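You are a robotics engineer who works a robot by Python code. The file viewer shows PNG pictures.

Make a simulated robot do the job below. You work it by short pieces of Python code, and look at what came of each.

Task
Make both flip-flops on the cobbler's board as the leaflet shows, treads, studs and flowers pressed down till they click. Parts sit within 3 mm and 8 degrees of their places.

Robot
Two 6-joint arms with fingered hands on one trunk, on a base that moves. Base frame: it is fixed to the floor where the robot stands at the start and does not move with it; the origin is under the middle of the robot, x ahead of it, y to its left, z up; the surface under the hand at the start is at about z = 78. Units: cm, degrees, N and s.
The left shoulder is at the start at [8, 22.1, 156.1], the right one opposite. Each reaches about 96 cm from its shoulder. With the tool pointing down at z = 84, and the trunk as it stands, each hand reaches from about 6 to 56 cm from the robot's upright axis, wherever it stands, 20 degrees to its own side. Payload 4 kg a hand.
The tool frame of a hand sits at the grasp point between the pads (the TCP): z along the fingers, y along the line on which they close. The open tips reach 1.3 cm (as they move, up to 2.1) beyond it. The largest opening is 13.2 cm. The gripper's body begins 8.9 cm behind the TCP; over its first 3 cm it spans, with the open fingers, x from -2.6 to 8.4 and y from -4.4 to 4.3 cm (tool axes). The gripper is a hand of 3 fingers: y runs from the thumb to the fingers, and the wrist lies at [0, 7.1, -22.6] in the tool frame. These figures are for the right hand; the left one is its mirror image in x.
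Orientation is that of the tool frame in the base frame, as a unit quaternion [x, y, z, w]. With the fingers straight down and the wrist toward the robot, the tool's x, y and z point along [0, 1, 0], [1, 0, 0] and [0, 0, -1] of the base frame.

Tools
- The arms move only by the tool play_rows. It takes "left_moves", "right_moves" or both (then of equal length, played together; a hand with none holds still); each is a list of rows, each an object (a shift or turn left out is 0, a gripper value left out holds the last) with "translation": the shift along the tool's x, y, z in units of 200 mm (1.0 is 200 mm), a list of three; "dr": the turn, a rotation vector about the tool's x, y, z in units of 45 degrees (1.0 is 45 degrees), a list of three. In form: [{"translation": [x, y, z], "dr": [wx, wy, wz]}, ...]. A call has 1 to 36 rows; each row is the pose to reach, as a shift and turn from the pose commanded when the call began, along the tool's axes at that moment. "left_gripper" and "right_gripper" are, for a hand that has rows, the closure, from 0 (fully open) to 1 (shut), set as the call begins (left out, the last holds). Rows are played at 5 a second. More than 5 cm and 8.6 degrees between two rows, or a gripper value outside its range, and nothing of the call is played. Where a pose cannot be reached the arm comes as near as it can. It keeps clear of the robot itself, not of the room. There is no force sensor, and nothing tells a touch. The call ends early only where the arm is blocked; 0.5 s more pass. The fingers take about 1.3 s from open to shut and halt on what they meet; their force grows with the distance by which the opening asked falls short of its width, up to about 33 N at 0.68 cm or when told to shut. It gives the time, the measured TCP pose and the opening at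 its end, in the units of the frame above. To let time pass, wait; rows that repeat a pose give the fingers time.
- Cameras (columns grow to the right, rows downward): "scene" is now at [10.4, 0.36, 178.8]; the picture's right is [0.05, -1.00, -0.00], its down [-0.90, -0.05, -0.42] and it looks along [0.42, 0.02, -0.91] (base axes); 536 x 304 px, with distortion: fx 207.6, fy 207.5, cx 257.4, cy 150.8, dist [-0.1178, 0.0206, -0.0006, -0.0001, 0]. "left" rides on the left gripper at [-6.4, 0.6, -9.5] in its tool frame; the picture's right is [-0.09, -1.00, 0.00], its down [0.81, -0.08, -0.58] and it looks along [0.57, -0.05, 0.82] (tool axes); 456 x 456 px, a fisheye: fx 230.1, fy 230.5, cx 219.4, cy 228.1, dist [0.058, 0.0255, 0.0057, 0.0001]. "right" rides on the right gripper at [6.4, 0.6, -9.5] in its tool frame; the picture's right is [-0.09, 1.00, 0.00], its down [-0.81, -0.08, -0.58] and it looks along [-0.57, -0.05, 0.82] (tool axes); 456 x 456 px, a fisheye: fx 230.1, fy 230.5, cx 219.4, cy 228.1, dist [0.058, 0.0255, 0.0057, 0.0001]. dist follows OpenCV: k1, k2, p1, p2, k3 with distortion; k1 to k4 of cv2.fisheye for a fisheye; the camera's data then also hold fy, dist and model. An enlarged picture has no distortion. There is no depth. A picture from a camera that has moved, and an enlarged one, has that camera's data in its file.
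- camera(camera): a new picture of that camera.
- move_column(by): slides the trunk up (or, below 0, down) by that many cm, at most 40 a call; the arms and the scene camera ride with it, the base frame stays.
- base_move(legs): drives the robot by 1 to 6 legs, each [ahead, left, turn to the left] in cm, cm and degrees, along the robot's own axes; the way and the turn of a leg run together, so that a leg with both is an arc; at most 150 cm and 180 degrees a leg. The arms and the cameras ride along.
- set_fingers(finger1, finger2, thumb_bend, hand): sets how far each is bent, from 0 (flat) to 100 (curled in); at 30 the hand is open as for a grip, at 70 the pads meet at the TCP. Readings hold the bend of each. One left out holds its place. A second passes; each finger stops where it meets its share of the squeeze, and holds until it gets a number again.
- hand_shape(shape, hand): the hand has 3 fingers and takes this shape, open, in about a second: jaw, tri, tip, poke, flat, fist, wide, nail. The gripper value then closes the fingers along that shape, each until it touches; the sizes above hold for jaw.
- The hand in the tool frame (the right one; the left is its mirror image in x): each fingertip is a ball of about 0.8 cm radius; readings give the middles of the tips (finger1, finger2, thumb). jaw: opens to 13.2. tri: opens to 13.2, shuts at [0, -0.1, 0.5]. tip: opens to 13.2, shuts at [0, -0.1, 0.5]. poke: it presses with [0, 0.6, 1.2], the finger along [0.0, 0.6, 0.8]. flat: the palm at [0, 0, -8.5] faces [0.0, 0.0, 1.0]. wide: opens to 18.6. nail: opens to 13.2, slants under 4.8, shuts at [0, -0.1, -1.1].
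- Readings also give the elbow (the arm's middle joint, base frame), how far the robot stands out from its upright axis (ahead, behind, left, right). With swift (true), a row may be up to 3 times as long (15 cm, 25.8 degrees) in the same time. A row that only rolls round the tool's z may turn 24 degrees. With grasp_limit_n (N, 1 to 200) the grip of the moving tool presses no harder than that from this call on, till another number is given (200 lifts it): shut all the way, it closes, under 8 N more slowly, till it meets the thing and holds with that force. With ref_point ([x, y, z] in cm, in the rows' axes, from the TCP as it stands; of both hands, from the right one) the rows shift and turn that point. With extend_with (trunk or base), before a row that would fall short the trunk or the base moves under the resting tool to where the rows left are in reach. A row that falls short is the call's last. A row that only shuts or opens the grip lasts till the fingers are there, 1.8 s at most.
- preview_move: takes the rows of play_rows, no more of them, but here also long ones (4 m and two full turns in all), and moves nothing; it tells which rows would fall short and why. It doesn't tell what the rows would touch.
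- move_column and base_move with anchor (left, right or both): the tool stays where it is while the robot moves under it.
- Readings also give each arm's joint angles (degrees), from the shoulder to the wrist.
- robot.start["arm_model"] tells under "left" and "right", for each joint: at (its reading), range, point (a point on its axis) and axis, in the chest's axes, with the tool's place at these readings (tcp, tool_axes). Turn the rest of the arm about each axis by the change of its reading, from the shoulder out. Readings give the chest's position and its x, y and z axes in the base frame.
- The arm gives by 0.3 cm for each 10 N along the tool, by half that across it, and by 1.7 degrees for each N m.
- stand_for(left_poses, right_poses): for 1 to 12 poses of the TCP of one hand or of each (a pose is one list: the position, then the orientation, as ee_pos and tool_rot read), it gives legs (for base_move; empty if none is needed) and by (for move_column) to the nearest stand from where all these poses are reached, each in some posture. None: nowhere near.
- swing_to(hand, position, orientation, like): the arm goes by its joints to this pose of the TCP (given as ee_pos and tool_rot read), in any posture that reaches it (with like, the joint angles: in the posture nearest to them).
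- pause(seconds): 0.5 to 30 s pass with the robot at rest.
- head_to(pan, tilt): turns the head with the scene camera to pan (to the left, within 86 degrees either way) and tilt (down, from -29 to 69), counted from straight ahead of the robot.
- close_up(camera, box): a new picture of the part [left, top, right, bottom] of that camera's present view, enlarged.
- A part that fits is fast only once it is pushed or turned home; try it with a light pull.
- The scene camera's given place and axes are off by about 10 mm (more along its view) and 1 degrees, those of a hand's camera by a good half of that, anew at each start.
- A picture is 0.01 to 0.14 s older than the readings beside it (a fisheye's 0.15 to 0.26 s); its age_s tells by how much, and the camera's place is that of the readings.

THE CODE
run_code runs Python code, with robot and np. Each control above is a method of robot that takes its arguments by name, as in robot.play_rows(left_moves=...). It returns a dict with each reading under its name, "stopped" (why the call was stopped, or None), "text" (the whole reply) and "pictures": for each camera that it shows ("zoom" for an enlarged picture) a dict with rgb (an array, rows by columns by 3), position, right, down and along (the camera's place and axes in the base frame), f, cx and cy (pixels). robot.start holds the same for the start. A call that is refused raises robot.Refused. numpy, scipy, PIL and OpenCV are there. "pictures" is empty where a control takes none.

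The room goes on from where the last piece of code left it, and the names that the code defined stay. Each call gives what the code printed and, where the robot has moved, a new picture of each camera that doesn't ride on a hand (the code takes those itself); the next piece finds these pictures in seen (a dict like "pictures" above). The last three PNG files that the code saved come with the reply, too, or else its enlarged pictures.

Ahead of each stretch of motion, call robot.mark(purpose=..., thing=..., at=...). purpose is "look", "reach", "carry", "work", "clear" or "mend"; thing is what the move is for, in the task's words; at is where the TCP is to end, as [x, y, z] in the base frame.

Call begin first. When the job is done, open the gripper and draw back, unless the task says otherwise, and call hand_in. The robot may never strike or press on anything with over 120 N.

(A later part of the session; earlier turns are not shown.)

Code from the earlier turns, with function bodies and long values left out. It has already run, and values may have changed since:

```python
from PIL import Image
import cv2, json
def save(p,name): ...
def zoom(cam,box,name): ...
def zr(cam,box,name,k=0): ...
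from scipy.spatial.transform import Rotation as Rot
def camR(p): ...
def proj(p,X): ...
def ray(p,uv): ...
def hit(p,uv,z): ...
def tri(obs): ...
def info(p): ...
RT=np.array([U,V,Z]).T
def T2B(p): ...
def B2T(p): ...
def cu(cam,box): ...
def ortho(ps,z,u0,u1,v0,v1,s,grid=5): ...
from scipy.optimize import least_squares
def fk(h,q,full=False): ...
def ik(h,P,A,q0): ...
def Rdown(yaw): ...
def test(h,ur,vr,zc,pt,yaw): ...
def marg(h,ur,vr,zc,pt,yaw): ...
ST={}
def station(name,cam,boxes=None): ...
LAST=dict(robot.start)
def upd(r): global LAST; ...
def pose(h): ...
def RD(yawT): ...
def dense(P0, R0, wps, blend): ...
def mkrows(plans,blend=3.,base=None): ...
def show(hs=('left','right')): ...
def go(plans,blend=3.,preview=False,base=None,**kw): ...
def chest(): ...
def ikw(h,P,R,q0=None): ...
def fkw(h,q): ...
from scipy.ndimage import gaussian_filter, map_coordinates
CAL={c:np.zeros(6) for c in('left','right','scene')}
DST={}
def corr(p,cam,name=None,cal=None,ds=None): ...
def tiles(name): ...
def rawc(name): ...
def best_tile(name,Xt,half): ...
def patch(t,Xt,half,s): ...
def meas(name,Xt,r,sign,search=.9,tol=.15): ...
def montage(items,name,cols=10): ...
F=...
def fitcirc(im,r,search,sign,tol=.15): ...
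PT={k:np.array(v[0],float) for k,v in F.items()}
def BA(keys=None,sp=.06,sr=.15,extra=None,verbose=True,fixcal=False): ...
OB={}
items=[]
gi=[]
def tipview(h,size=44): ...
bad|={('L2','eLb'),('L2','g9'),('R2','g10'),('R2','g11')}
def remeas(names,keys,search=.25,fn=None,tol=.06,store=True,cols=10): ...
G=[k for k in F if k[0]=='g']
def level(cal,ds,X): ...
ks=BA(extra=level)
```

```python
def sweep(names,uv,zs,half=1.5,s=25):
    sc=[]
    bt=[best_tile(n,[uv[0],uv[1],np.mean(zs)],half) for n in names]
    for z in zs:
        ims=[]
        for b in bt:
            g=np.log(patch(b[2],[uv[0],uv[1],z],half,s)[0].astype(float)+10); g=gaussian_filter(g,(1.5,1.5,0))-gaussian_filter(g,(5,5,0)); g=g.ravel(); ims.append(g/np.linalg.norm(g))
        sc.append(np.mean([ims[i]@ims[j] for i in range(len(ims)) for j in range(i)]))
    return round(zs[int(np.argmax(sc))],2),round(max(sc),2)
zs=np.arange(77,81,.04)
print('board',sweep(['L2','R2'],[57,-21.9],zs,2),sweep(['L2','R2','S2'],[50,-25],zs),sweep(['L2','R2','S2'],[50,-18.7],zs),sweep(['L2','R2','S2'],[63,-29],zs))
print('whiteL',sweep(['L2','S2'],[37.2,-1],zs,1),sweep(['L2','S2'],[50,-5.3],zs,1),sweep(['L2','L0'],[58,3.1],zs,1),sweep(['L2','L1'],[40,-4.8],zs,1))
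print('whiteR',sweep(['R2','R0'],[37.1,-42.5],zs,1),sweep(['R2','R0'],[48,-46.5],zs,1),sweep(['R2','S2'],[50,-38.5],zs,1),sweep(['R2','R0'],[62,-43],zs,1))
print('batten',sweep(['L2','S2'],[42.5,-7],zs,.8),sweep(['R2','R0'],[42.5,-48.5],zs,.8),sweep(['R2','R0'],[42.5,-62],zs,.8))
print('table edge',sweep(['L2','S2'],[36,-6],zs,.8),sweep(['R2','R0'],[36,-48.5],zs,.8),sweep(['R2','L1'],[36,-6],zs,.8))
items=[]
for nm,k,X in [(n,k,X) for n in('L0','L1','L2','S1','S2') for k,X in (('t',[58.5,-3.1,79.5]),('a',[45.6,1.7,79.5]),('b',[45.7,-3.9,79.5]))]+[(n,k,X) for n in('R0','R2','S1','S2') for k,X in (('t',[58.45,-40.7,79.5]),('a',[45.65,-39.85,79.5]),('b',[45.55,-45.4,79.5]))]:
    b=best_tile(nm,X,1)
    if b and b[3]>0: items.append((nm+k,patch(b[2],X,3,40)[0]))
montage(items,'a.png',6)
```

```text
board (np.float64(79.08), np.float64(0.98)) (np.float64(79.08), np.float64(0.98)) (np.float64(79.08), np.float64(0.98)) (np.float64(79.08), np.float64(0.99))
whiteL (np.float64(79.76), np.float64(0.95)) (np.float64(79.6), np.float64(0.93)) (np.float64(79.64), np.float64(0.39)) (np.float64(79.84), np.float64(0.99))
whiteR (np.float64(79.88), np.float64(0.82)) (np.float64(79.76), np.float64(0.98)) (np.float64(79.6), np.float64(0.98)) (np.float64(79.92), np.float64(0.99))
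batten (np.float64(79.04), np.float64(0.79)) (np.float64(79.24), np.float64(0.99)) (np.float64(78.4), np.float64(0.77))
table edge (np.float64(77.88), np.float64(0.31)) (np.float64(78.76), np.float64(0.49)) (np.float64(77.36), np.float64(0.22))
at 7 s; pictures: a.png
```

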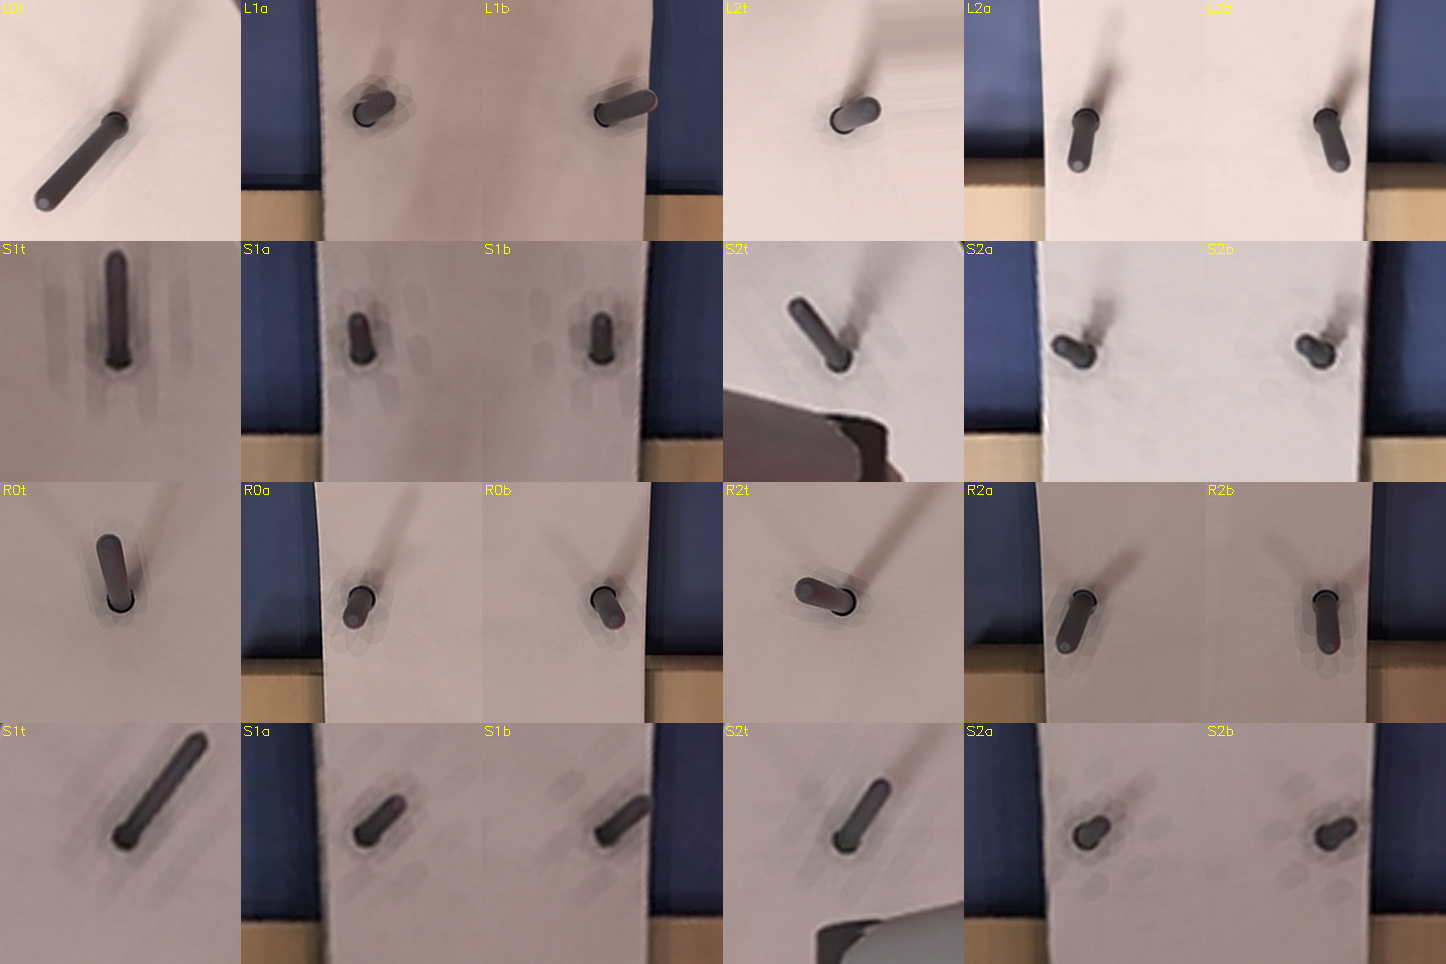

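```python
W0={'Lt':[58.45,-3.07],'La':[45.7,1.67],'Lb':[45.8,-3.87],'Rt':[58.45,-40.72],'Ra':[45.75,-39.87],'Rb':[45.7,-45.39]}
items=[]
for k,xy in W0.items():
    F['w'+k]=(None,.31,1); PT['w'+k]=np.array(xy+[79.85])
    F['n'+k]=(None,.105,-1); PT['n'+k]=np.array(xy+[84.7 if k[1]=='t' else 82.1])
    nms=(['L0','L2'] if k=='Lt' else ['L1','L2']) if k[0]=='L' else ['R0','R2']
    items+=remeas(nms,['w'+k],search=.2)+remeas(nms,['n'+k],search=.25,tol=.1)
montage(items,'a.png',8)
ks=BA(extra=level)
for k in ks:
    if k[0] in'wn': print(k,PT[k].round(2))
```

```text
left [-0.23  0.17 -0.39] [0.53 0.01 0.13] sd [0.08 0.14 0.15] [0.11 0.12 0.12]
right [ 0.16 -0.36 -0.52] [-0.27 -0.74 -0.07] sd [0.07 0.13 0.17] [0.11 0.12 0.13]
scene [ 0.23 -1.06  0.98] [ 0.   -0.09  0.32] sd [0.17 0.16 0.27] [0.13 0.14 0.15]
L0 [-0.02  0.02 -0.02] [0.1  0.   0.01] | L1 [ 0.02 -0.05  0.07] [ 0.   -0.15  0.01] | L2 [-0.03  0.07 -0.05] [-0.01  0.01  0.02] | R0 [-0.04 -0.01 -0.08] [-0.07  0.02 -0.01] | R1 [ 0.03  0.02 -0.01] [-0.05 -0.11  0.03] | R2 [ 0.02 -0.06  0.09] [ 0.05  0.09 -0.06] | S1 [-0.    0.02  0.  ] [ 0.04  0.02 -0.  ] | S2 [ 0.02 -0.01 -0.  ] [-0.02 -0.03 -0.01] | 
med 0.007 worst [('L0', 'nLt', np.float64(0.28)), ('L1', 'nLb', np.float64(0.12)), ('S1', 'pLt', np.float64(0.03)), ('S1', 'eRa', np.float64(0.03)), ('S1', 'g3', np.float64(0.03)), ('S1', 'g11', np.float64(0.03))]
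nLa [45.76  1.64 82.  ]
nLb [46.01 -3.81 82.27]
nLt [58.33 -3.31 84.71]
nRa [ 45.79 -39.86  81.99]
nRb [ 45.69 -45.4   82.01]
nRt [ 58.36 -40.97  85.8 ]
wLa [45.75  1.64 79.83]
wLb [45.84 -3.89 79.84]
wLt [58.52 -3.07 79.85]
wRa [ 45.81 -39.88  79.89]
wRb [ 45.71 -45.4   79.9 ]
wRt [ 58.46 -40.73  79.89]
at 7 s; pictures: a.png
```

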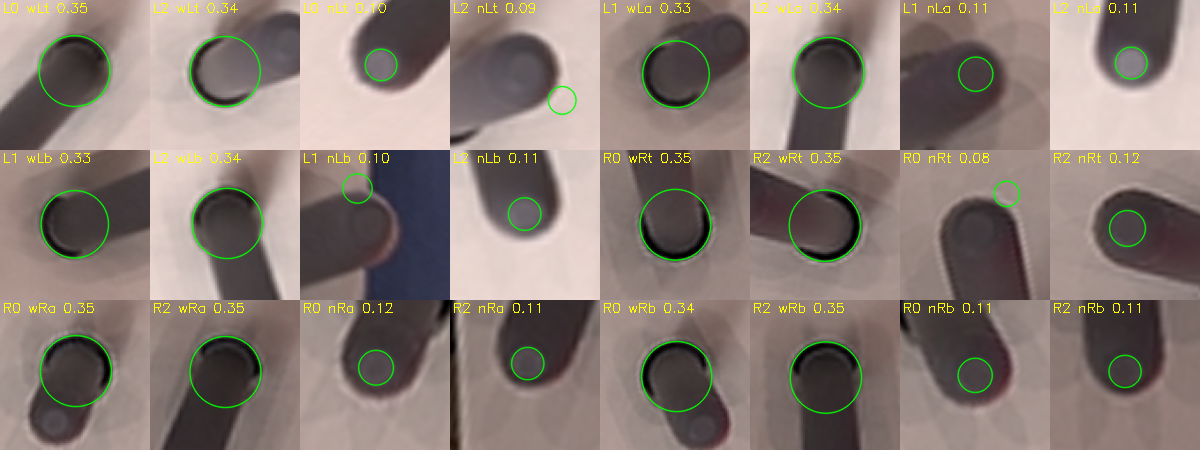

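```python
for k in [('L2','nLt'),('L1','nLb'),('R0','nRt')]: OB.pop(k,None); bad.add(k)
ks=BA(extra=level,verbose=False)
for nm,k in (('L0','nLt'),('R2','nRt')):
    p=rawc(nm); d=camR(p)@OB[nm,k]['d']; b=T2B(PT['w'+k[1:]]); t=((b-p['position'])[:2]@d[:2])/(d[:2]@d[:2]); print(k,B2T(p['position']+t*d).round(2))
from scipy.spatial import cKDTree
def orthoS(name,z,u0,u1,v0,v1,s): 
    return ortho([rawc(name)]+sorted(tiles(name),key=lambda t:t['f']),z,u0,u1,v0,v1,s,grid=0)
def outline(name,z,seed,u0,u1,v0,v1,s=40,fn=None):
    im=orthoS(name,z,u0,u1,v0,v1,s); f=gaussian_filter(im.astype(float),(1,1,0)); m=fn(f).astype(np.uint8)
    m=cv2.morphologyEx(m,cv2.MORPH_OPEN,np.ones((9,9),np.uint8))
    n,lab=cv2.connectedComponents(m); l=lab[int((u1-seed[0])*s),int((v1-seed[1])*s)]
    c=max(cv2.findContours((lab==l).astype(np.uint8),cv2.RETR_EXTERNAL,cv2.CHAIN_APPROX_NONE)[0],key=len)[:,0]
    cv2.polylines(im,[c],True,(0,255,0),1)
    return np.c_[u1-c[:,1]/s,v1-c[:,0]/s],im
white=lambda f:(f[...,2]>.8*f[...,0])&(f[...,0]>f[...,2])&(f[...,1]>85)
oL,i1=outline('L2',79.82,(50,-1),35,65,-8,5,fn=white); oR,i2=outline('R2',79.85,(50,-42),35,65,-48.5,-35.5,fn=white)
im=orthoS('S2',79.08,36,66,-35,-9,40); g=im[...,0].astype(float); dk=gaussian_filter(g,6)-gaussian_filter(g,1.2)
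yy,xx=np.nonzero(dk>16); BL=np.c_[66-yy/40,-9-xx/40]; im[yy,xx]=(0,255,0)
def R2d(a): return np.array([[np.cos(a),-np.sin(a)],[np.sin(a),np.cos(a)]])
def icp(src,dst,x0):
    # src: points to explain, dst: model curve; x maps model -> src
    tr=cKDTree(dst); c=dst.mean(0)
    r=least_squares(lambda x:tr.query((src-c-x[:2])@R2d(x[2])/x[3]+c)[0],list(x0)+[1.],loss='cauchy',f_scale=.06,diff_step=1e-4)
    x=r.x; return (lambda p:(np.asarray(p)-c)@R2d(x[2]).T+c+x[:2]),x,np.median(r.fun)
TGT={}
for sd,o,sel,x0 in (('L',oL,BL[:,1]>-21.9,[1.55,-13.75,.001]),('R',oR,BL[:,1]<-21.9,[1.55,13.6,.001])):
    fn,x,e=icp(BL[sel],o,x0); print(sd,x[:2].round(3),np.degrees(x[2]).round(2),x[3].round(4),e.round(3))
    TGT[sd]=fn(np.array([PT['w'+sd+k][:2] for k in 'tab'])); print(TGT[sd].round(2))
    oo=fn(o); print('peg gaps',[(k,round(cKDTree(oo).query(PT[k][:2])[0],2)) for k in G if (PT[k][1]>-21.9)==(sd=='L')])
    for u in (47,48,49,50,51,52):
        q=o[abs(o[:,0]-u)<.03][:,1]; print(u,q.min().round(2),q.max().round(2),end=' | ')
    M=cv2.moments(o.astype(np.float32)); print('com',M['m10']/M['m00'],M['m01']/M['m00'])
Image.fromarray(np.hstack([i1,im,i2])).resize((1387,800)).save('a.png')
```

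```text
nLt [58.49 -3.08 84.6 ]
nRt [ 58.43 -40.72  84.61]
L [  1.46  -13.962] 0.04 1.0031 0.045
[[ 59.95 -17.03]
 [ 47.17 -12.32]
 [ 47.27 -17.85]]
peg gaps [('g1', 0.49), ('g2', 0.53), ('g3', 0.51), ('g7', 0.51), ('g8', 0.52), ('g9', 0.51)]
47 -4.95 2.72 | 48 -5.0 2.75 | 49 -5.1 2.78 | 50 -5.22 2.82 | 51 -5.38 2.85 | 52 -5.62 2.9 | com 50.60780943260423 -1.5261139705042233
R [ 1.496 13.97 ] 0.03 1.0055 0.054
[[ 59.94 -26.75]
 [ 47.29 -25.91]
 [ 47.19 -31.43]]
peg gaps [('g4', 0.53), ('g5', 0.54), ('g6', 0.51), ('g10', 0.54), ('g11', 0.52), ('g12', 0.53)]
47 -46.48 -38.85 | 48 -46.52 -38.78 | 49 -46.55 -38.7 | 50 -46.6 -38.58 | 51 -46.65 -38.4 | 52 -46.68 -38.15 | com 50.70271866610483 -42.19885013244941
at 7 s; pictures: a.png
```

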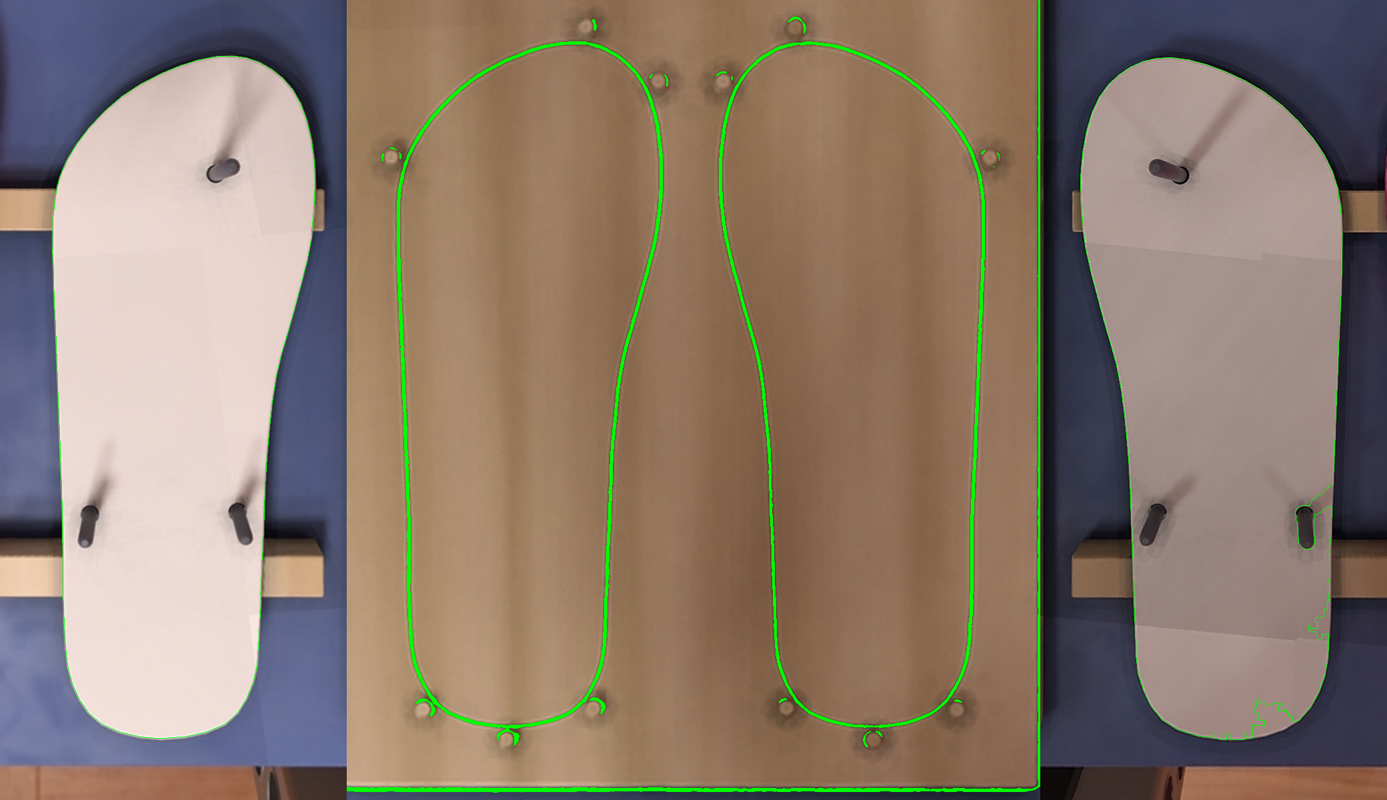

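```python
def orth(R):
    u,_,vt=np.linalg.svd(R); return u@vt
def TP(u,v,z): return T2B([u,v,z])
robot.mark(purpose='reach',thing='the two white outsoles',at=TP(49.9,-42.67,80.12).round(1).tolist())
r=go({'left':[(TP(49.9,-1.12,84),RD(90),3.5),(TP(49.9,-1.12,80.12),RD(90),1.6)],
      'right':[(TP(49.9,-42.67,84),RD(-90),3.5),(TP(49.9,-42.67,80.12),RD(-90),1.6)]},left_gripper=.24,right_gripper=.24)
def look(name,cam,pts=(),size=38,add=False):
    if not add:
        raw=robot.camera(camera=cam)['pictures'][cam]
        ST[name]=dict(cam=cam,raw=raw,tiles=[],read=dict(LAST))
    rc=rawc(name); H,W=rc['rgb'].shape[:2]
    sx,sy=(45,25.5) if cam=='scene' else (size,size)
    done=[]
    for X in pts:
        X=PT[X] if isinstance(X,str) else np.array(X,float)
        if (T2B(X)-rc['position'])@rc['along']<=0: continue
        uv=proj(rc,T2B(X))
        if not(3<uv[0]<W-3 and 3<uv[1]<H-3): continue
        if any(abs(uv[0]-d[0])<sx*.55 and abs(uv[1]-d[1])<sy*.55 for d in done): continue
        c=np.clip(uv,[sx,sy],[W-sx,H-sy]); done.append(c)
        ST[name]['tiles'].append(cu(cam,[c[0]-sx,c[1]-sy,c[0]+sx,c[1]+sy]))
    return ST[name]
look('L3','left',['wLt','wLa','wLb','nLa','nLb','pLa','pLb','pLt','tLa','tLb','g1','g7','g8','g9'])
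look('R3','right',['wRt','wRa','wRb','nRa','nRb','pRa','pRb','pRt','tRa','tRb','g6','g10','g11','g12'])
Image.fromarray(np.hstack([ST['L3']['raw']['rgb'],ST['R3']['raw']['rgb']]).astype(np.uint8)).resize((1500,750),Image.BICUBIC).save('a.png')
Image.fromarray(np.vstack([tipview('left'),tipview('right')])).save('b.png')
it=remeas(['L3'],['wLt','wLa','wLb','nLa','nLb','pLa','pLb','pLt','tLa','tLb','g1','g7','g8','g9'],store=False)+remeas(['R3'],['wRt','wRa','wRb','nRa','nRb','pRa','pRb','pRt','tRa','tRb','g6','g10','g11','g12'],store=False)
montage(it,'c.png')
```

```text
8 rows
left T [49.77 -0.98 79.96] yaw 90.20 z [-0.0024 -0.0016 -1.    ] open 10.05 q [20.8, -18.8, 0.0, 86.0, 37.4, -84.7, 60.6] tips [[-1.24, 5.83, 0.5], [1.14, 5.8, 0.47], [0.02, -5.89, 0.39]]
right T [ 49.86 -42.57  80.14] yaw -89.91 z [ 4.e-04  2.e-03 -1.e+00] open 10.0 q [10.8, -19.4, 0.0, 86.7, 39.9, -79.9, 66.7] tips [[1.23, 5.77, 0.5], [-1.19, 5.79, 0.47], [0.04, -6.01, 0.43]]
t 8.8 stopped None
at 9 s; pictures: scene, a.png, b.png, c.png
```

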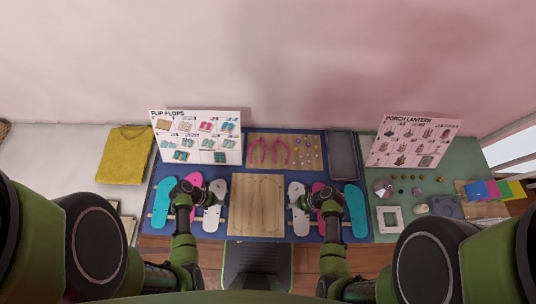

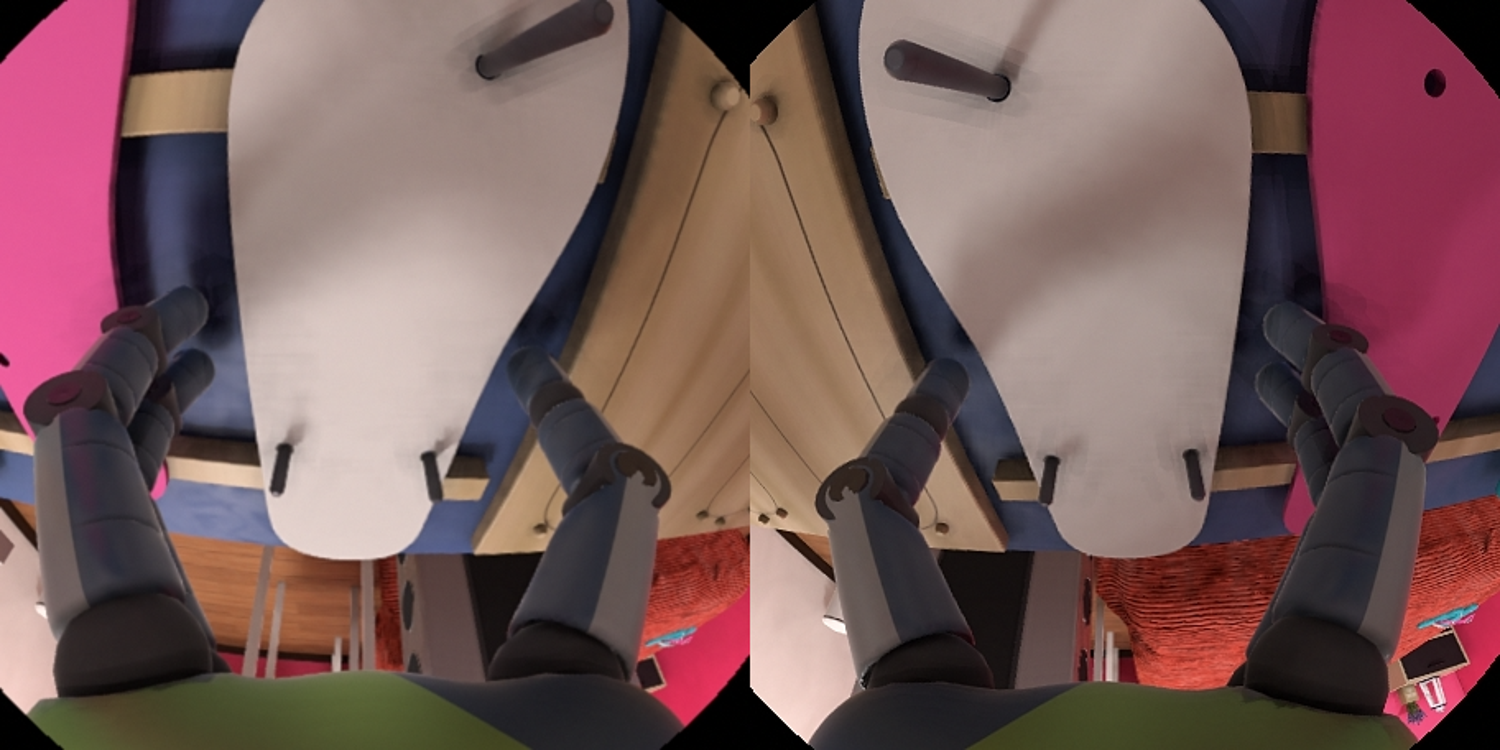

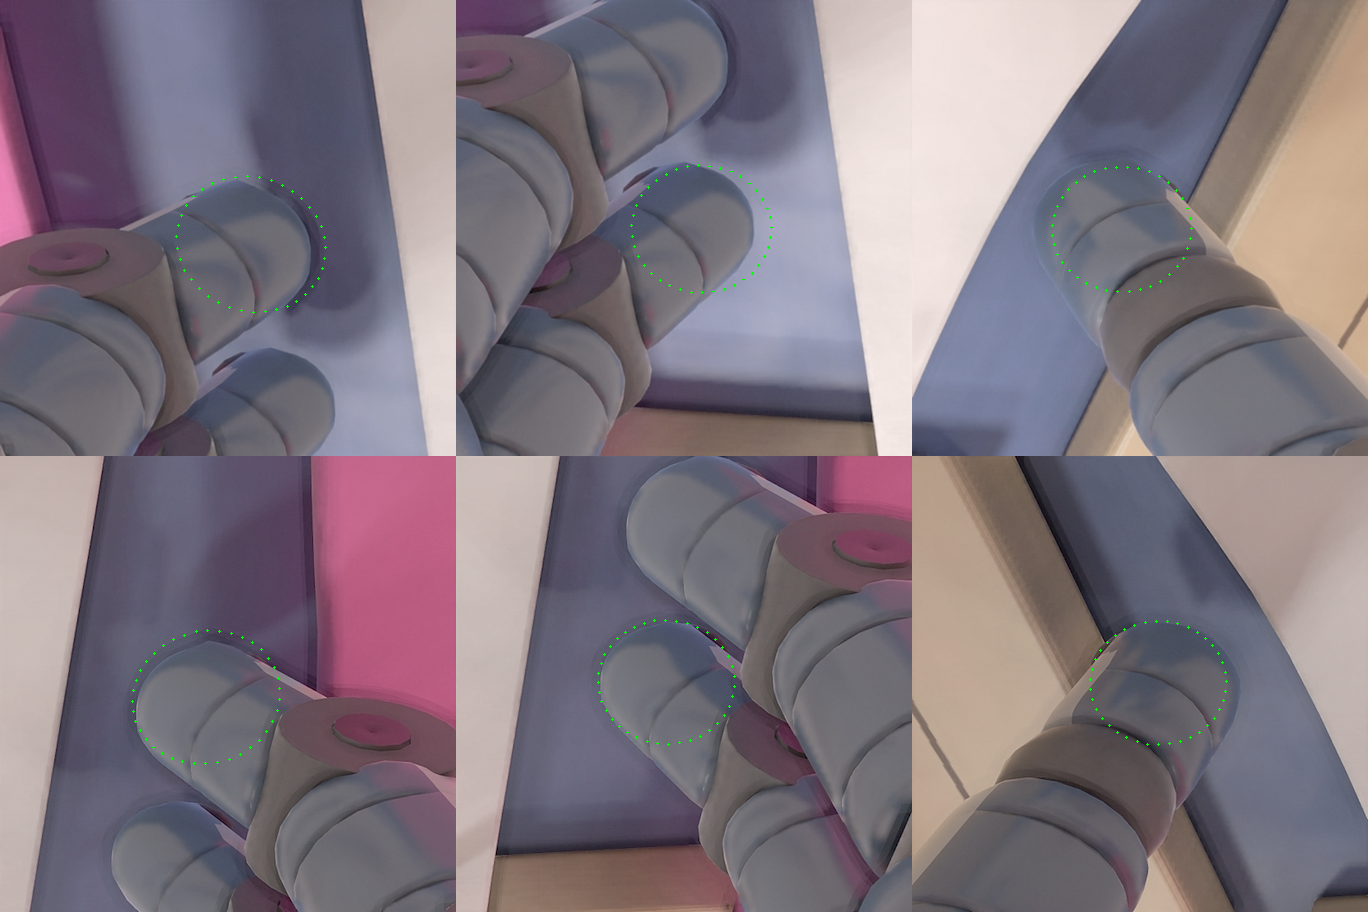

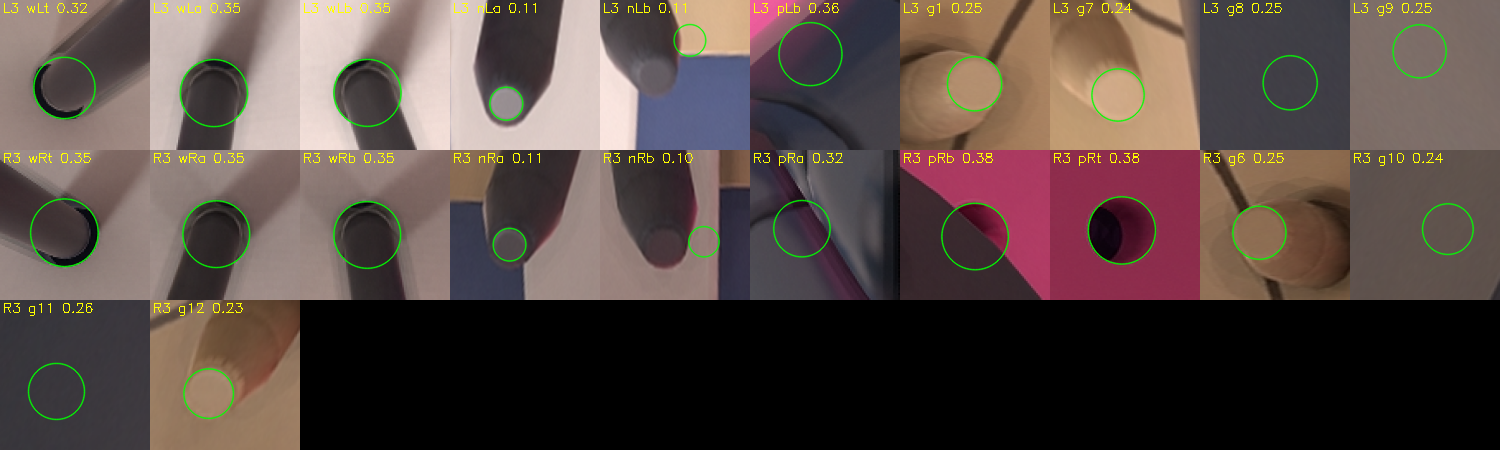

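```python
TIPOB=[]
for h,offs in (('left',[(-14,3),(-17,0),(-10,5)]),('right',[(4,9),(3,0),(2,6)])):
    P,R=pose(h); raw0=robot.camera(camera=h)['pictures'][h]; raw=corr(raw0,h)
    for tp,o in zip(LAST[h+'_fingertips'],offs):
        C=P+R@np.array(tp); uv=proj(raw,C); z=corr(cu(h,[uv[0]-44,uv[1]-44,uv[0]+44,uv[1]+44]),h)
        q=proj(z,C)+o; d=np.array([(q[0]-z['cx'])/z['f'],(q[1]-z['cy'])/z['f'],1]); d/=np.linalg.norm(d)
        TIPOB.append((h,camR(raw0).T@(C-raw0['position']),d))
for k in F:
    if k[0]=='w': F[k]=(None,.34,1)
remeas(['L3'],['wLt','wLa','wLb','nLa','g1','g7'],search=.3); remeas(['R3'],['wRt','wRa','wRb','nRa','pRt','g6','g12'],search=.3)
LEV={'p':lambda k:k[0]=='p','t':lambda k:k[0]=='t','s':lambda k:k[0]=='s','e':lambda k:k[0]=='e','g':lambda k:k[0]=='g','w':lambda k:k[0]=='w'}
def level(cal,ds,X):
    out=[]
    for g,fn in LEV.items():
        z=np.array([v[2] for k,v in X.items() if fn(k)])
        if len(z): out.append((z-z.mean())/.02)
    for h,C,d in TIPOB: out.append(np.cross(C-cal[h][:3],Rot.from_rotvec(cal[h][3:]).apply(d))/.05)
    return np.concatenate(out)
ks=BA(extra=level,sp=.08,sr=.12)
for k in ks:
    if k[0] in'wng': print(k,PT[k].round(2),end=';')
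MNT={}
for h in('left','right'):
    A=[];b=[]
    for n,s in ST.items():
        if s['cam']==h and 'read' in s and h+'_ee_pos' in s['read']:
            R=Rot.from_quat(s['read'][h+'_tool_rot']).as_matrix(); A.append(R.T@camR(s['raw'])); b.append(R.T@(s['raw']['position']-s['read'][h+'_ee_pos']))
    for s in (robot.start,):
        R=Rot.from_quat(s[h+'_tool_rot']).as_matrix(); p=ST[h[0].upper()+'0']['raw']; A.append(R.T@camR(p)); b.append(R.T@(p['position']-s[h+'_ee_pos']))
    print('\n',h,np.round(A,4).tolist(),np.round(b,3).tolist()); MNT[h]=(orth(np.mean(A,0)),np.mean(b,0))
```

```text
left [-0.1   0.15 -0.3 ] [0.5  0.09 0.04] sd [0.03 0.03 0.05] [0.08 0.08 0.08]
right [ 0.12 -0.43 -0.47] [-0.29 -0.69 -0.14] sd [0.04 0.03 0.05] [0.08 0.08 0.09]
scene [ 0.3  -1.01  1.26] [-0.02 -0.14  0.24] sd [0.15 0.16 0.14] [0.12 0.11 0.11]
L0 [-0.01  0.02  0.02] [ 0.03  0.05 -0.02] | L1 [ 0.04 -0.03  0.08] [ 0.01 -0.1  -0.  ] | L2 [-0.13  0.11 -0.04] [ 0.03  0.02 -0.  ] | L3 [ 0.06 -0.02 -0.02] [ 0.01  0.07 -0.01] | R0 [-0.05 -0.   -0.1 ] [-0.03  0.01  0.02] | R1 [ 0.07 -0.   -0.01] [-0.07 -0.09  0.05] | R2 [-0.05 -0.04  0.09] [ 0.05  0.08 -0.03] | R3 [ 0.05 -0.05 -0.02] [ 0.02  0.01 -0.02] | S1 [ 0.01  0.02 -0.01] [ 0.02  0.   -0.01] | S2 [ 0.02 -0.01  0.  ] [-0.01 -0.    0.  ] | 
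med 0.007 worst [('S1', 'pLt', np.float64(0.03)), ('S1', 'g3', np.float64(0.03)), ('S2', 'eRb', np.float64(0.03)), ('S1', 'eRa', np.float64(0.03)), ('L2', 'g11', np.float64(0.03)), ('S1', 's1', np.float64(0.02))]
g1 [ 59.93 -10.75  79.59];g10 [ 39.43 -25.49  79.59];g11 [ 38.27 -28.72  79.57];g12 [ 39.39 -31.82  79.57];g2 [ 64.8  -17.98  79.58];g3 [ 62.76 -20.66  79.58];g4 [ 62.76 -23.09  79.59];g5 [ 64.79 -25.77  79.57];g6 [ 59.93 -33.    79.59];g7 [ 39.39 -11.96  79.59];g8 [ 38.26 -15.05  79.59];g9 [ 39.43 -18.29  79.58];nLa [45.69  1.56 81.99];nRa [ 45.77 -39.82  81.96];nRb [ 45.69 -45.34  81.98];wLa [45.67  1.56 79.83];wLb [45.77 -3.96 79.84];wLt [58.41 -3.11 79.83];wRa [ 45.79 -39.83  79.83];wRb [ 45.69 -45.34  79.84];wRt [ 58.42 -40.65  79.84];
 left [[[-0.0923, 0.8145, 0.5728], [-0.9957, -0.0751, -0.0537], [-0.0007, -0.5753, 0.818]], [[-0.0927, 0.815, 0.5719], [-0.9957, -0.0755, -0.0541], [-0.001, -0.5745, 0.8185]]] [[-6.329, 0.594, -9.506], [-6.31, 0.681, -9.44]]

 right [[[-0.091, -0.8134, -0.5745], [0.9958, -0.0737, -0.0534], [0.0011, -0.5771, 0.8168]], [[-0.0927, -0.8147, -0.5724], [0.9957, -0.0767, -0.0521], [-0.0015, -0.5748, 0.8183]]] [[6.399, 0.571, -9.608], [6.37, 0.583, -9.712]]
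at 9 s; pictures: 216_zoom.png, 217_zoom.png, 218_zoom.png
```

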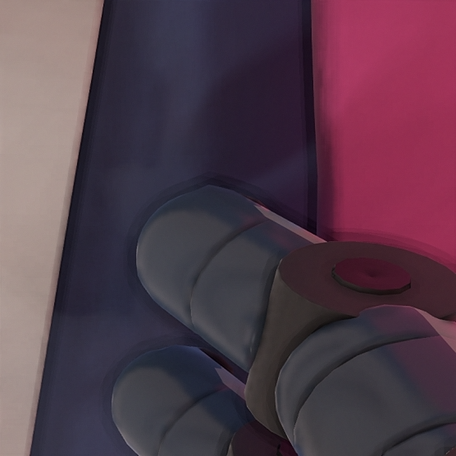

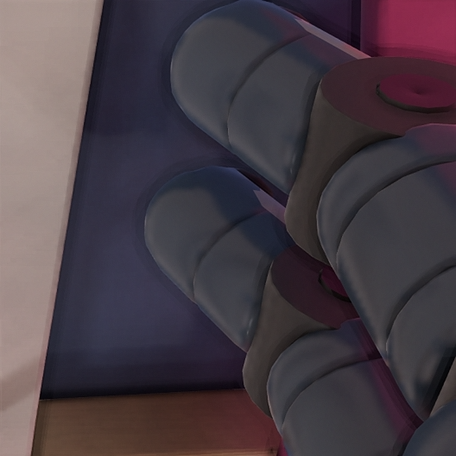

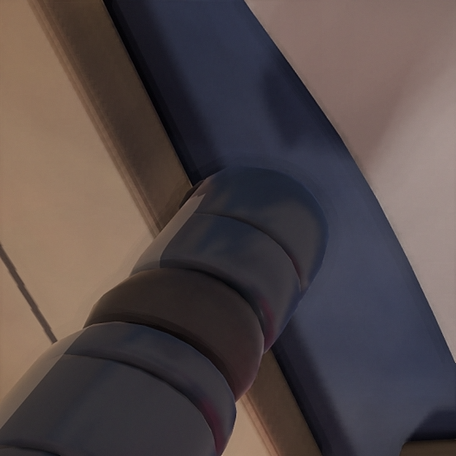

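```python
Mr=orth(np.array([[-0.0922,-0.8144,-0.5729],[0.9957,-0.0753,-0.0533],[-0.0005,-0.5754,0.8179]]))
Ml=Mr.copy(); Ml[0]*=-1; Ml[:,0]*=-1
MNT={'right':(Mr,np.array([6.37,.61,-9.53])),'left':(Ml,np.array([-6.37,.61,-9.53]))}
print(Ml.round(4))
new=[]
for i,(h,C,d) in enumerate(TIPOB):
    tp=np.array(LAST[h+'_fingertips'][i%3]); s=1 if h=='right' else -1
    tp[0]=[1.2*s,-1.2*s,0][i%3]*.7+.3*tp[0]; tp[2]=[.5,.5,.42][i%3]*.7+.3*tp[2]
    new.append((h,MNT[h][0].T@(tp-MNT[h][1]),d))
TIPOB=new
ks=BA(extra=level,sp=.07,sr=.1)
def toolpose(name):
    s=ST[name]; h=s['cam']; p=corr(s['raw'],h,name); R=camR(p)@Rot.from_rotvec(CAL[h][3:]).as_matrix().T
    pos=p['position']-R@CAL[h][:3]; Rt=R@MNT[h][0].T
    return pos-Rt@MNT[h][1],Rt
def fmt(P,R):
    Rt=RT.T@R; return '%s yaw %.2f tilt %s'%(B2T(P).round(2),np.degrees(np.arctan2(Rt[1,1],Rt[0,1])),np.degrees(Rt[:2,2]).round(2))
for n in('L0','L1','L2','L3','R0','R1','R2','R3'): print(n,fmt(*toolpose(n)))
print({k:PT[k].round(2).tolist() for k in ('wLt','wRt','g1','g6','pRt','tRt')})
robot.mark(purpose='reach',thing='the two white outsoles',at=TP(49.9,-42.67,80.12).round(1).tolist())
Z0=[{'translation':[0,0,0],'dr':[0,0,0]}]
r=upd(robot.play_rows(left_moves=Z0,right_moves=Z0,left_gripper=1,right_gripper=1,grasp_limit_n=15)); show()
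look('L4','left',['wLt','wLa','wLb','nLa','pLb','g1','g7'])
look('R4','right',['wRt','wRa','wRb','nRa','pRt','g6','g12'])
Image.fromarray(np.hstack([ST['L4']['raw']['rgb'],ST['R4']['raw']['rgb']]).astype(np.uint8)).resize((1500,750),Image.BICUBIC).save('a.png')
Image.fromarray(np.vstack([tipview('left'),tipview('right')])).save('b.png')
```

```text
[[-9.220e-02  8.144e-01  5.729e-01]
 [-9.957e-01 -7.550e-02 -5.300e-02]
 [ 1.000e-04 -5.754e-01  8.179e-01]]
left [-0.08  0.18 -0.29] [0.51 0.12 0.03] sd [0.03 0.03 0.05] [0.07 0.07 0.07]
right [ 0.09 -0.39 -0.5 ] [-0.31 -0.69 -0.16] sd [0.03 0.03 0.05] [0.07 0.08 0.08]
scene [ 0.28 -1.    1.29] [-0.02 -0.14  0.22] sd [0.15 0.15 0.12] [0.1  0.1  0.09]
L0 [-0.01 -0.    0.03] [ 0.02  0.05 -0.01] | L1 [ 0.05 -0.03  0.09] [ 0.02 -0.09 -0.01] | L2 [-0.14  0.12 -0.03] [ 0.03  0.03 -0.01] | L3 [ 0.04 -0.    0.  ] [-0.    0.06 -0.01] | R0 [-0.04  0.03 -0.11] [-0.02  0.01  0.02] | R1 [ 0.08 -0.02 -0.02] [-0.09 -0.09  0.03] | R2 [-0.05 -0.04  0.07] [ 0.05  0.07 -0.03] | R3 [ 0.05 -0.05 -0.03] [ 0.01  0.   -0.01] | S1 [ 0.01  0.01 -0.01] [ 0.02 -0.   -0.01] | S2 [ 0.01 -0.01  0.  ] [-0.01 -0.    0.  ] | 
med 0.006 worst [('S1', 'pLt', np.float64(0.03)), ('S2', 'eRb', np.float64(0.03)), ('S1', 'g3', np.float64(0.03)), ('S1', 'eRa', np.float64(0.03)), ('S1', 's1', np.float64(0.03)), ('L2', 'g11', np.float64(0.03))]
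L0 [ 75.68  -9.05 102.87] yaw -23.69 tilt [ 25.05 -11.06]
L1 [35.9   8.91 95.22] yaw 66.15 tilt [-0.13  0.15]
L2 [50.8  -1.09 95.13] yaw 89.24 tilt [-0.11 -0.1 ]
L3 [49.76 -1.02 79.95] yaw 90.19 tilt [-0.18 -0.11]
R0 [ 48.18 -48.24  98.42] yaw -23.71 tilt [-0.07  0.05]
R1 [ 18.71 -30.08  95.25] yaw -113.51 tilt [ 0.17 -0.07]
R2 [ 50.2  -43.61  95.2 ] yaw -90.39 tilt [0.09 0.18]
R3 [ 49.89 -42.59  80.2 ] yaw -89.85 tilt [-0.08  0.2 ]
{'wLt': [58.37, -3.12, 79.88], 'wRt': [58.4, -40.62, 79.88], 'g1': [59.9, -10.75, 79.64], 'g6': [59.9, -32.98, 79.64], 'pRt': [58.49, -52.12, 79.7], 'tRt': [57.86, -67.96, 79.99]}
left T [49.77 -0.98 79.95] yaw 90.20 z [-0.0024 -0.0016 -1.    ] open 7.4 q [20.8, -18.8, 0.0, 86.0, 37.4, -84.7, 60.6] tips [[-1.21, 4.69, 0.55], [1.18, 4.61, 0.51], [0.0, -4.57, 0.34]]
right T [ 49.89 -42.58  80.1 ] yaw -89.91 z [ 0.  0. -1.] open 7.39 q [10.8, -19.3, 0.0, 86.6, 39.9, -79.9, 66.7] tips [[1.19, 4.67, 0.49], [-1.19, 4.5, 0.47], [0.02, -4.63, 0.41]]
t 10.6 stopped None
at 11 s; pictures: scene, a.png, b.png
```

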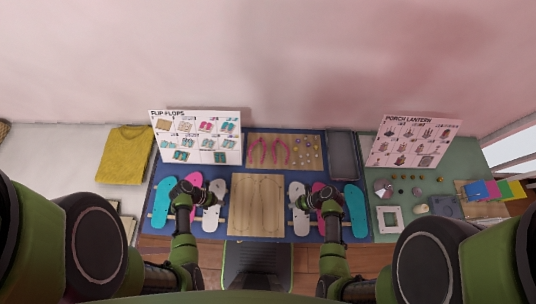

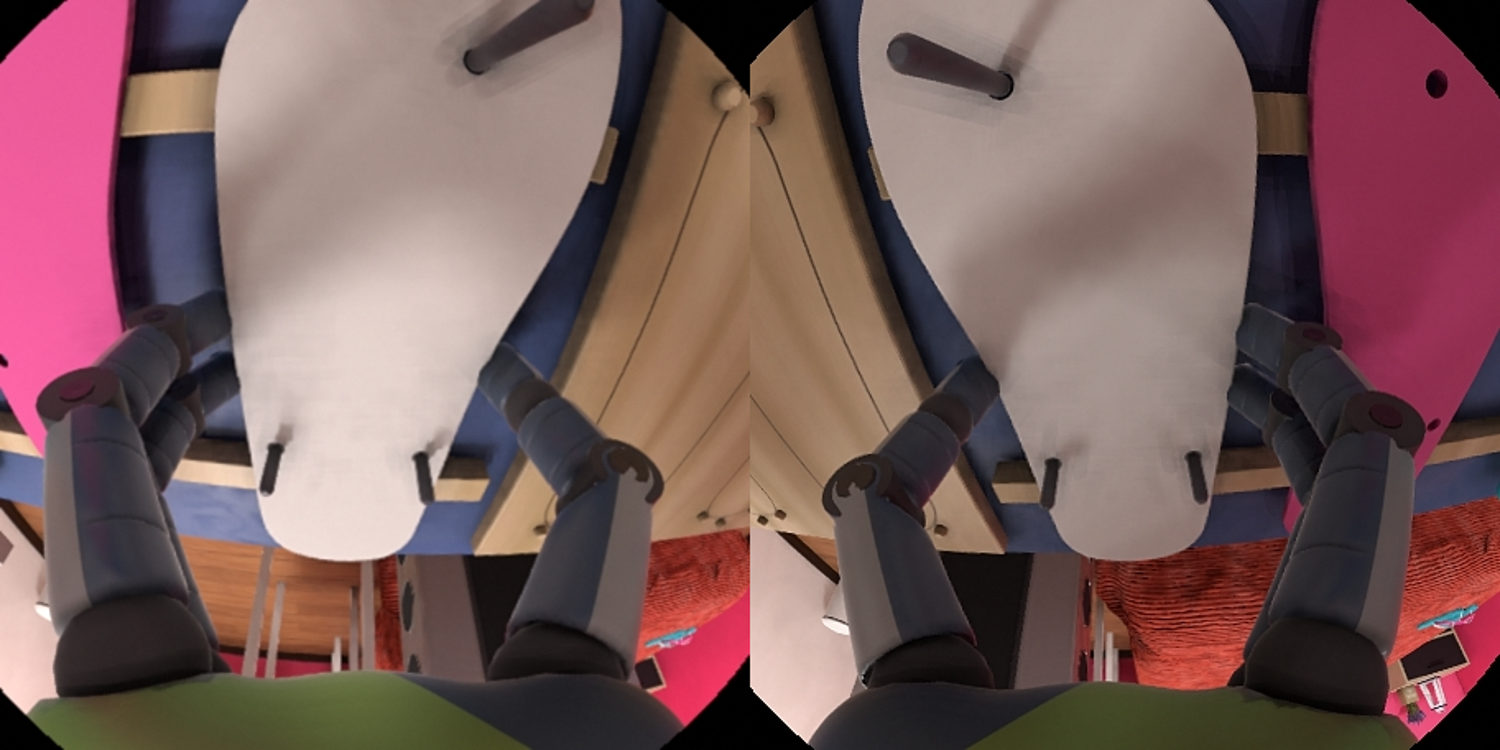

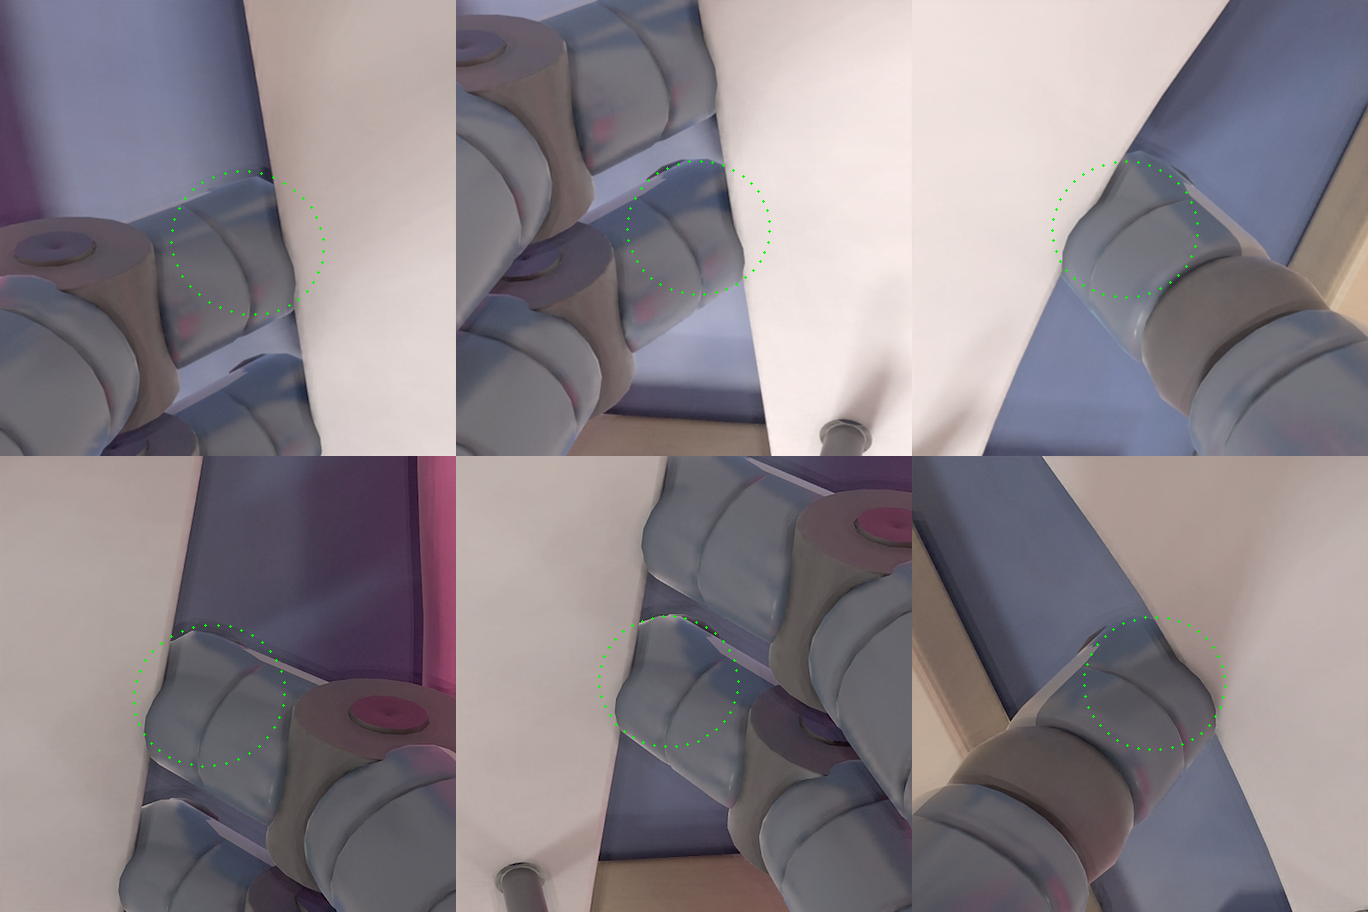

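```python
def boardtargets():
    zb=np.mean([PT[k][2] for k in G])-.5; zw=PT['wLt'][2]
    oL,_=outline('L2',zw-.03,(50,-1),35,65,-8,5,fn=white); oR,_=outline('R2',zw-.03,(50,-42),35,65,-48.5,-35.5,fn=white)
    im=orthoS('S2',zb,36,66,-35,-9,40); g=im[...,0].astype(float); dk=gaussian_filter(g,6)-gaussian_filter(g,1.2)
    yy,xx=np.nonzero(dk>16); BL=np.c_[66-yy/40,-9-xx/40]; out={}
    for sd,o,sel,x0 in (('L',oL,BL[:,1]>-21.9,[1.5,-13.9,.001]),('R',oR,BL[:,1]<-21.9,[1.5,13.9,.001])):
        fn,x,e=icp(BL[sel],o,x0); out[sd]=fn(np.array([PT['w'+sd+k][:2] for k in 'tab'])); OUT[sd]=fn(o)
        print(sd,out[sd].round(2).tolist(),[(k,round(cKDTree(fn(o)).query(PT[k][:2])[0],2)) for k in G if (PT[k][1]>-21.9)==(sd=='L')])
    return out,zb
OUT={}
TGT,ZB=boardtargets(); print(ZB)
def locate(name,keys,search=.3,fn=None,sp=.08,sr=.12):
    items=remeas([name],keys,search=search)
    ks=[k for k in keys if (name,k) in OB]; s=ST[name]
    def err(x):
        p=corr(s['raw'],s['cam'],ds=x); return np.array([np.cross(T2B(PT[k])-p['position'],camR(p)@OB[name,k]['d']) for k in ks])
    pr=np.r_[[sp]*3,[np.radians(sr)]*3]
    def f(x):
        e=err(x)/.015; e=e/np.sqrt(1+(e**2).sum(1,keepdims=True)/9)**.75; return np.r_[e.ravel(),x/pr]
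    x=least_squares(f,np.zeros(6),x_scale=pr).x; e=np.linalg.norm(err(x),axis=1)
    for k,v in zip(list(ks),e):
        if v>.07: OB.pop((name,k)); bad.add((name,k))
    print(name,'resid',{k:round(float(v),3) for k,v in zip(ks,e)})
    ks=[k for k in ks if (name,k) in OB]
    if ks: x=least_squares(f,x,x_scale=pr).x; DST[name]=x
    print('  ds',x[:3].round(2),np.degrees(x[3:]).round(2),'tool',fmt(*toolpose(name)))
    return items
def held(name,Xg,specs,search=.35,model=None,sz=.15,tol=.06):
    # Xg: guessed table coords of rigid points; returns fitted points
    Xg=np.array(Xg,float); ms=[meas(name,X,r,sg,search=search,tol=tol) for X,(r,sg) in zip(Xg,specs)]
    p=rawc(name); c=Xg.mean(0); M=Xg-c
    def pts(x): return Rot.from_rotvec(x[3:]).apply(M)+c+x[:3]
    def f(x):
        X=pts(x); e=[np.cross(T2B(X[i])-p['position'],camR(p)@m['d'])/.01 for i,m in enumerate(ms) if m]
        return np.r_[np.concatenate(e),x[2]/sz,x[3:5]/np.radians(2),x[:2]/1,x[5]/.1]
    r=least_squares(f,np.zeros(6)); X=pts(r.x)
    print(name,'held',X.round(2).tolist(),'cost %.1f'%r.cost)
    return X,[(name+' %d %.2f'%(i,m['r']),m['vis']) for i,m in enumerate(ms) if m]
def kabsch(A,B):
    A=np.array(A,float);B=np.array(B,float); a,b=A.mean(0),B.mean(0); R=Rot.align_vectors(B-b,A-a)[0].as_matrix(); return R,b-R@a
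def totool(Xt,P,R): return (T2B(Xt)-P)@R
def fromtool(Y,P,R): return B2T(Y@R.T+P)
def toolfor(Y,Xt):
    R,t=kabsch(Y,T2B(Xt)); return t,R
it=locate('L4',['pLb','g1','g7'])+locate('R4',['pRt','g6','g12'])
HY={}
for h,nm,sd in(('left','L4','L'),('right','R4','R')):
    X,i2=held(nm,[PT['w'+sd+k] for k in'tab'],[(.34,1)]*3,search=.4); it+=i2; HY[h]=totool(X,*toolpose(nm))
montage(it,'a.png')
Pr,Rr=toolfor(HY['right'],np.c_[TGT['R'],[ZB+1.7]*3]); print(fmt(Pr,Rr))
```

```text
L [[59.86, -17.02], [47.14, -12.35], [47.24, -17.87]] [('g1', 0.47), ('g2', 0.51), ('g3', 0.49), ('g7', 0.5), ('g8', 0.49), ('g9', 0.5)]
R [[59.88, -26.71], [47.25, -25.9], [47.16, -31.41]] [('g4', 0.5), ('g5', 0.51), ('g6', 0.49), ('g10', 0.51), ('g11', 0.5), ('g12', 0.49)]
79.13026758138845
L4 resid {'pLb': 0.272, 'g1': 0.001, 'g7': 0.005}
  ds [ 0.02 -0.01 -0.03] [0.   0.01 0.05] tool [49.75 -1.01 79.89] yaw 90.26 tilt [-0.13 -0.11]
R4 resid {'pRt': 0.001, 'g12': 0.004}
  ds [ 0.02 -0.05 -0.08] [-0.03 -0.08  0.02] tool [ 49.91 -42.61  80.09] yaw -89.82 tilt [-0.03  0.11]
L4 held [[58.41, -2.78, 79.88], [45.68, 1.89, 79.88], [45.79, -3.63, 79.93]] cost 0.1
R4 held [[58.44, -40.74, 79.94], [45.81, -39.9, 79.93], [45.7, -45.41, 79.91]] cost 0.1
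[ 51.36 -28.6   81.  ] yaw -89.64 tilt [-0.07 -0.11]
at 11 s; pictures: a.png
```

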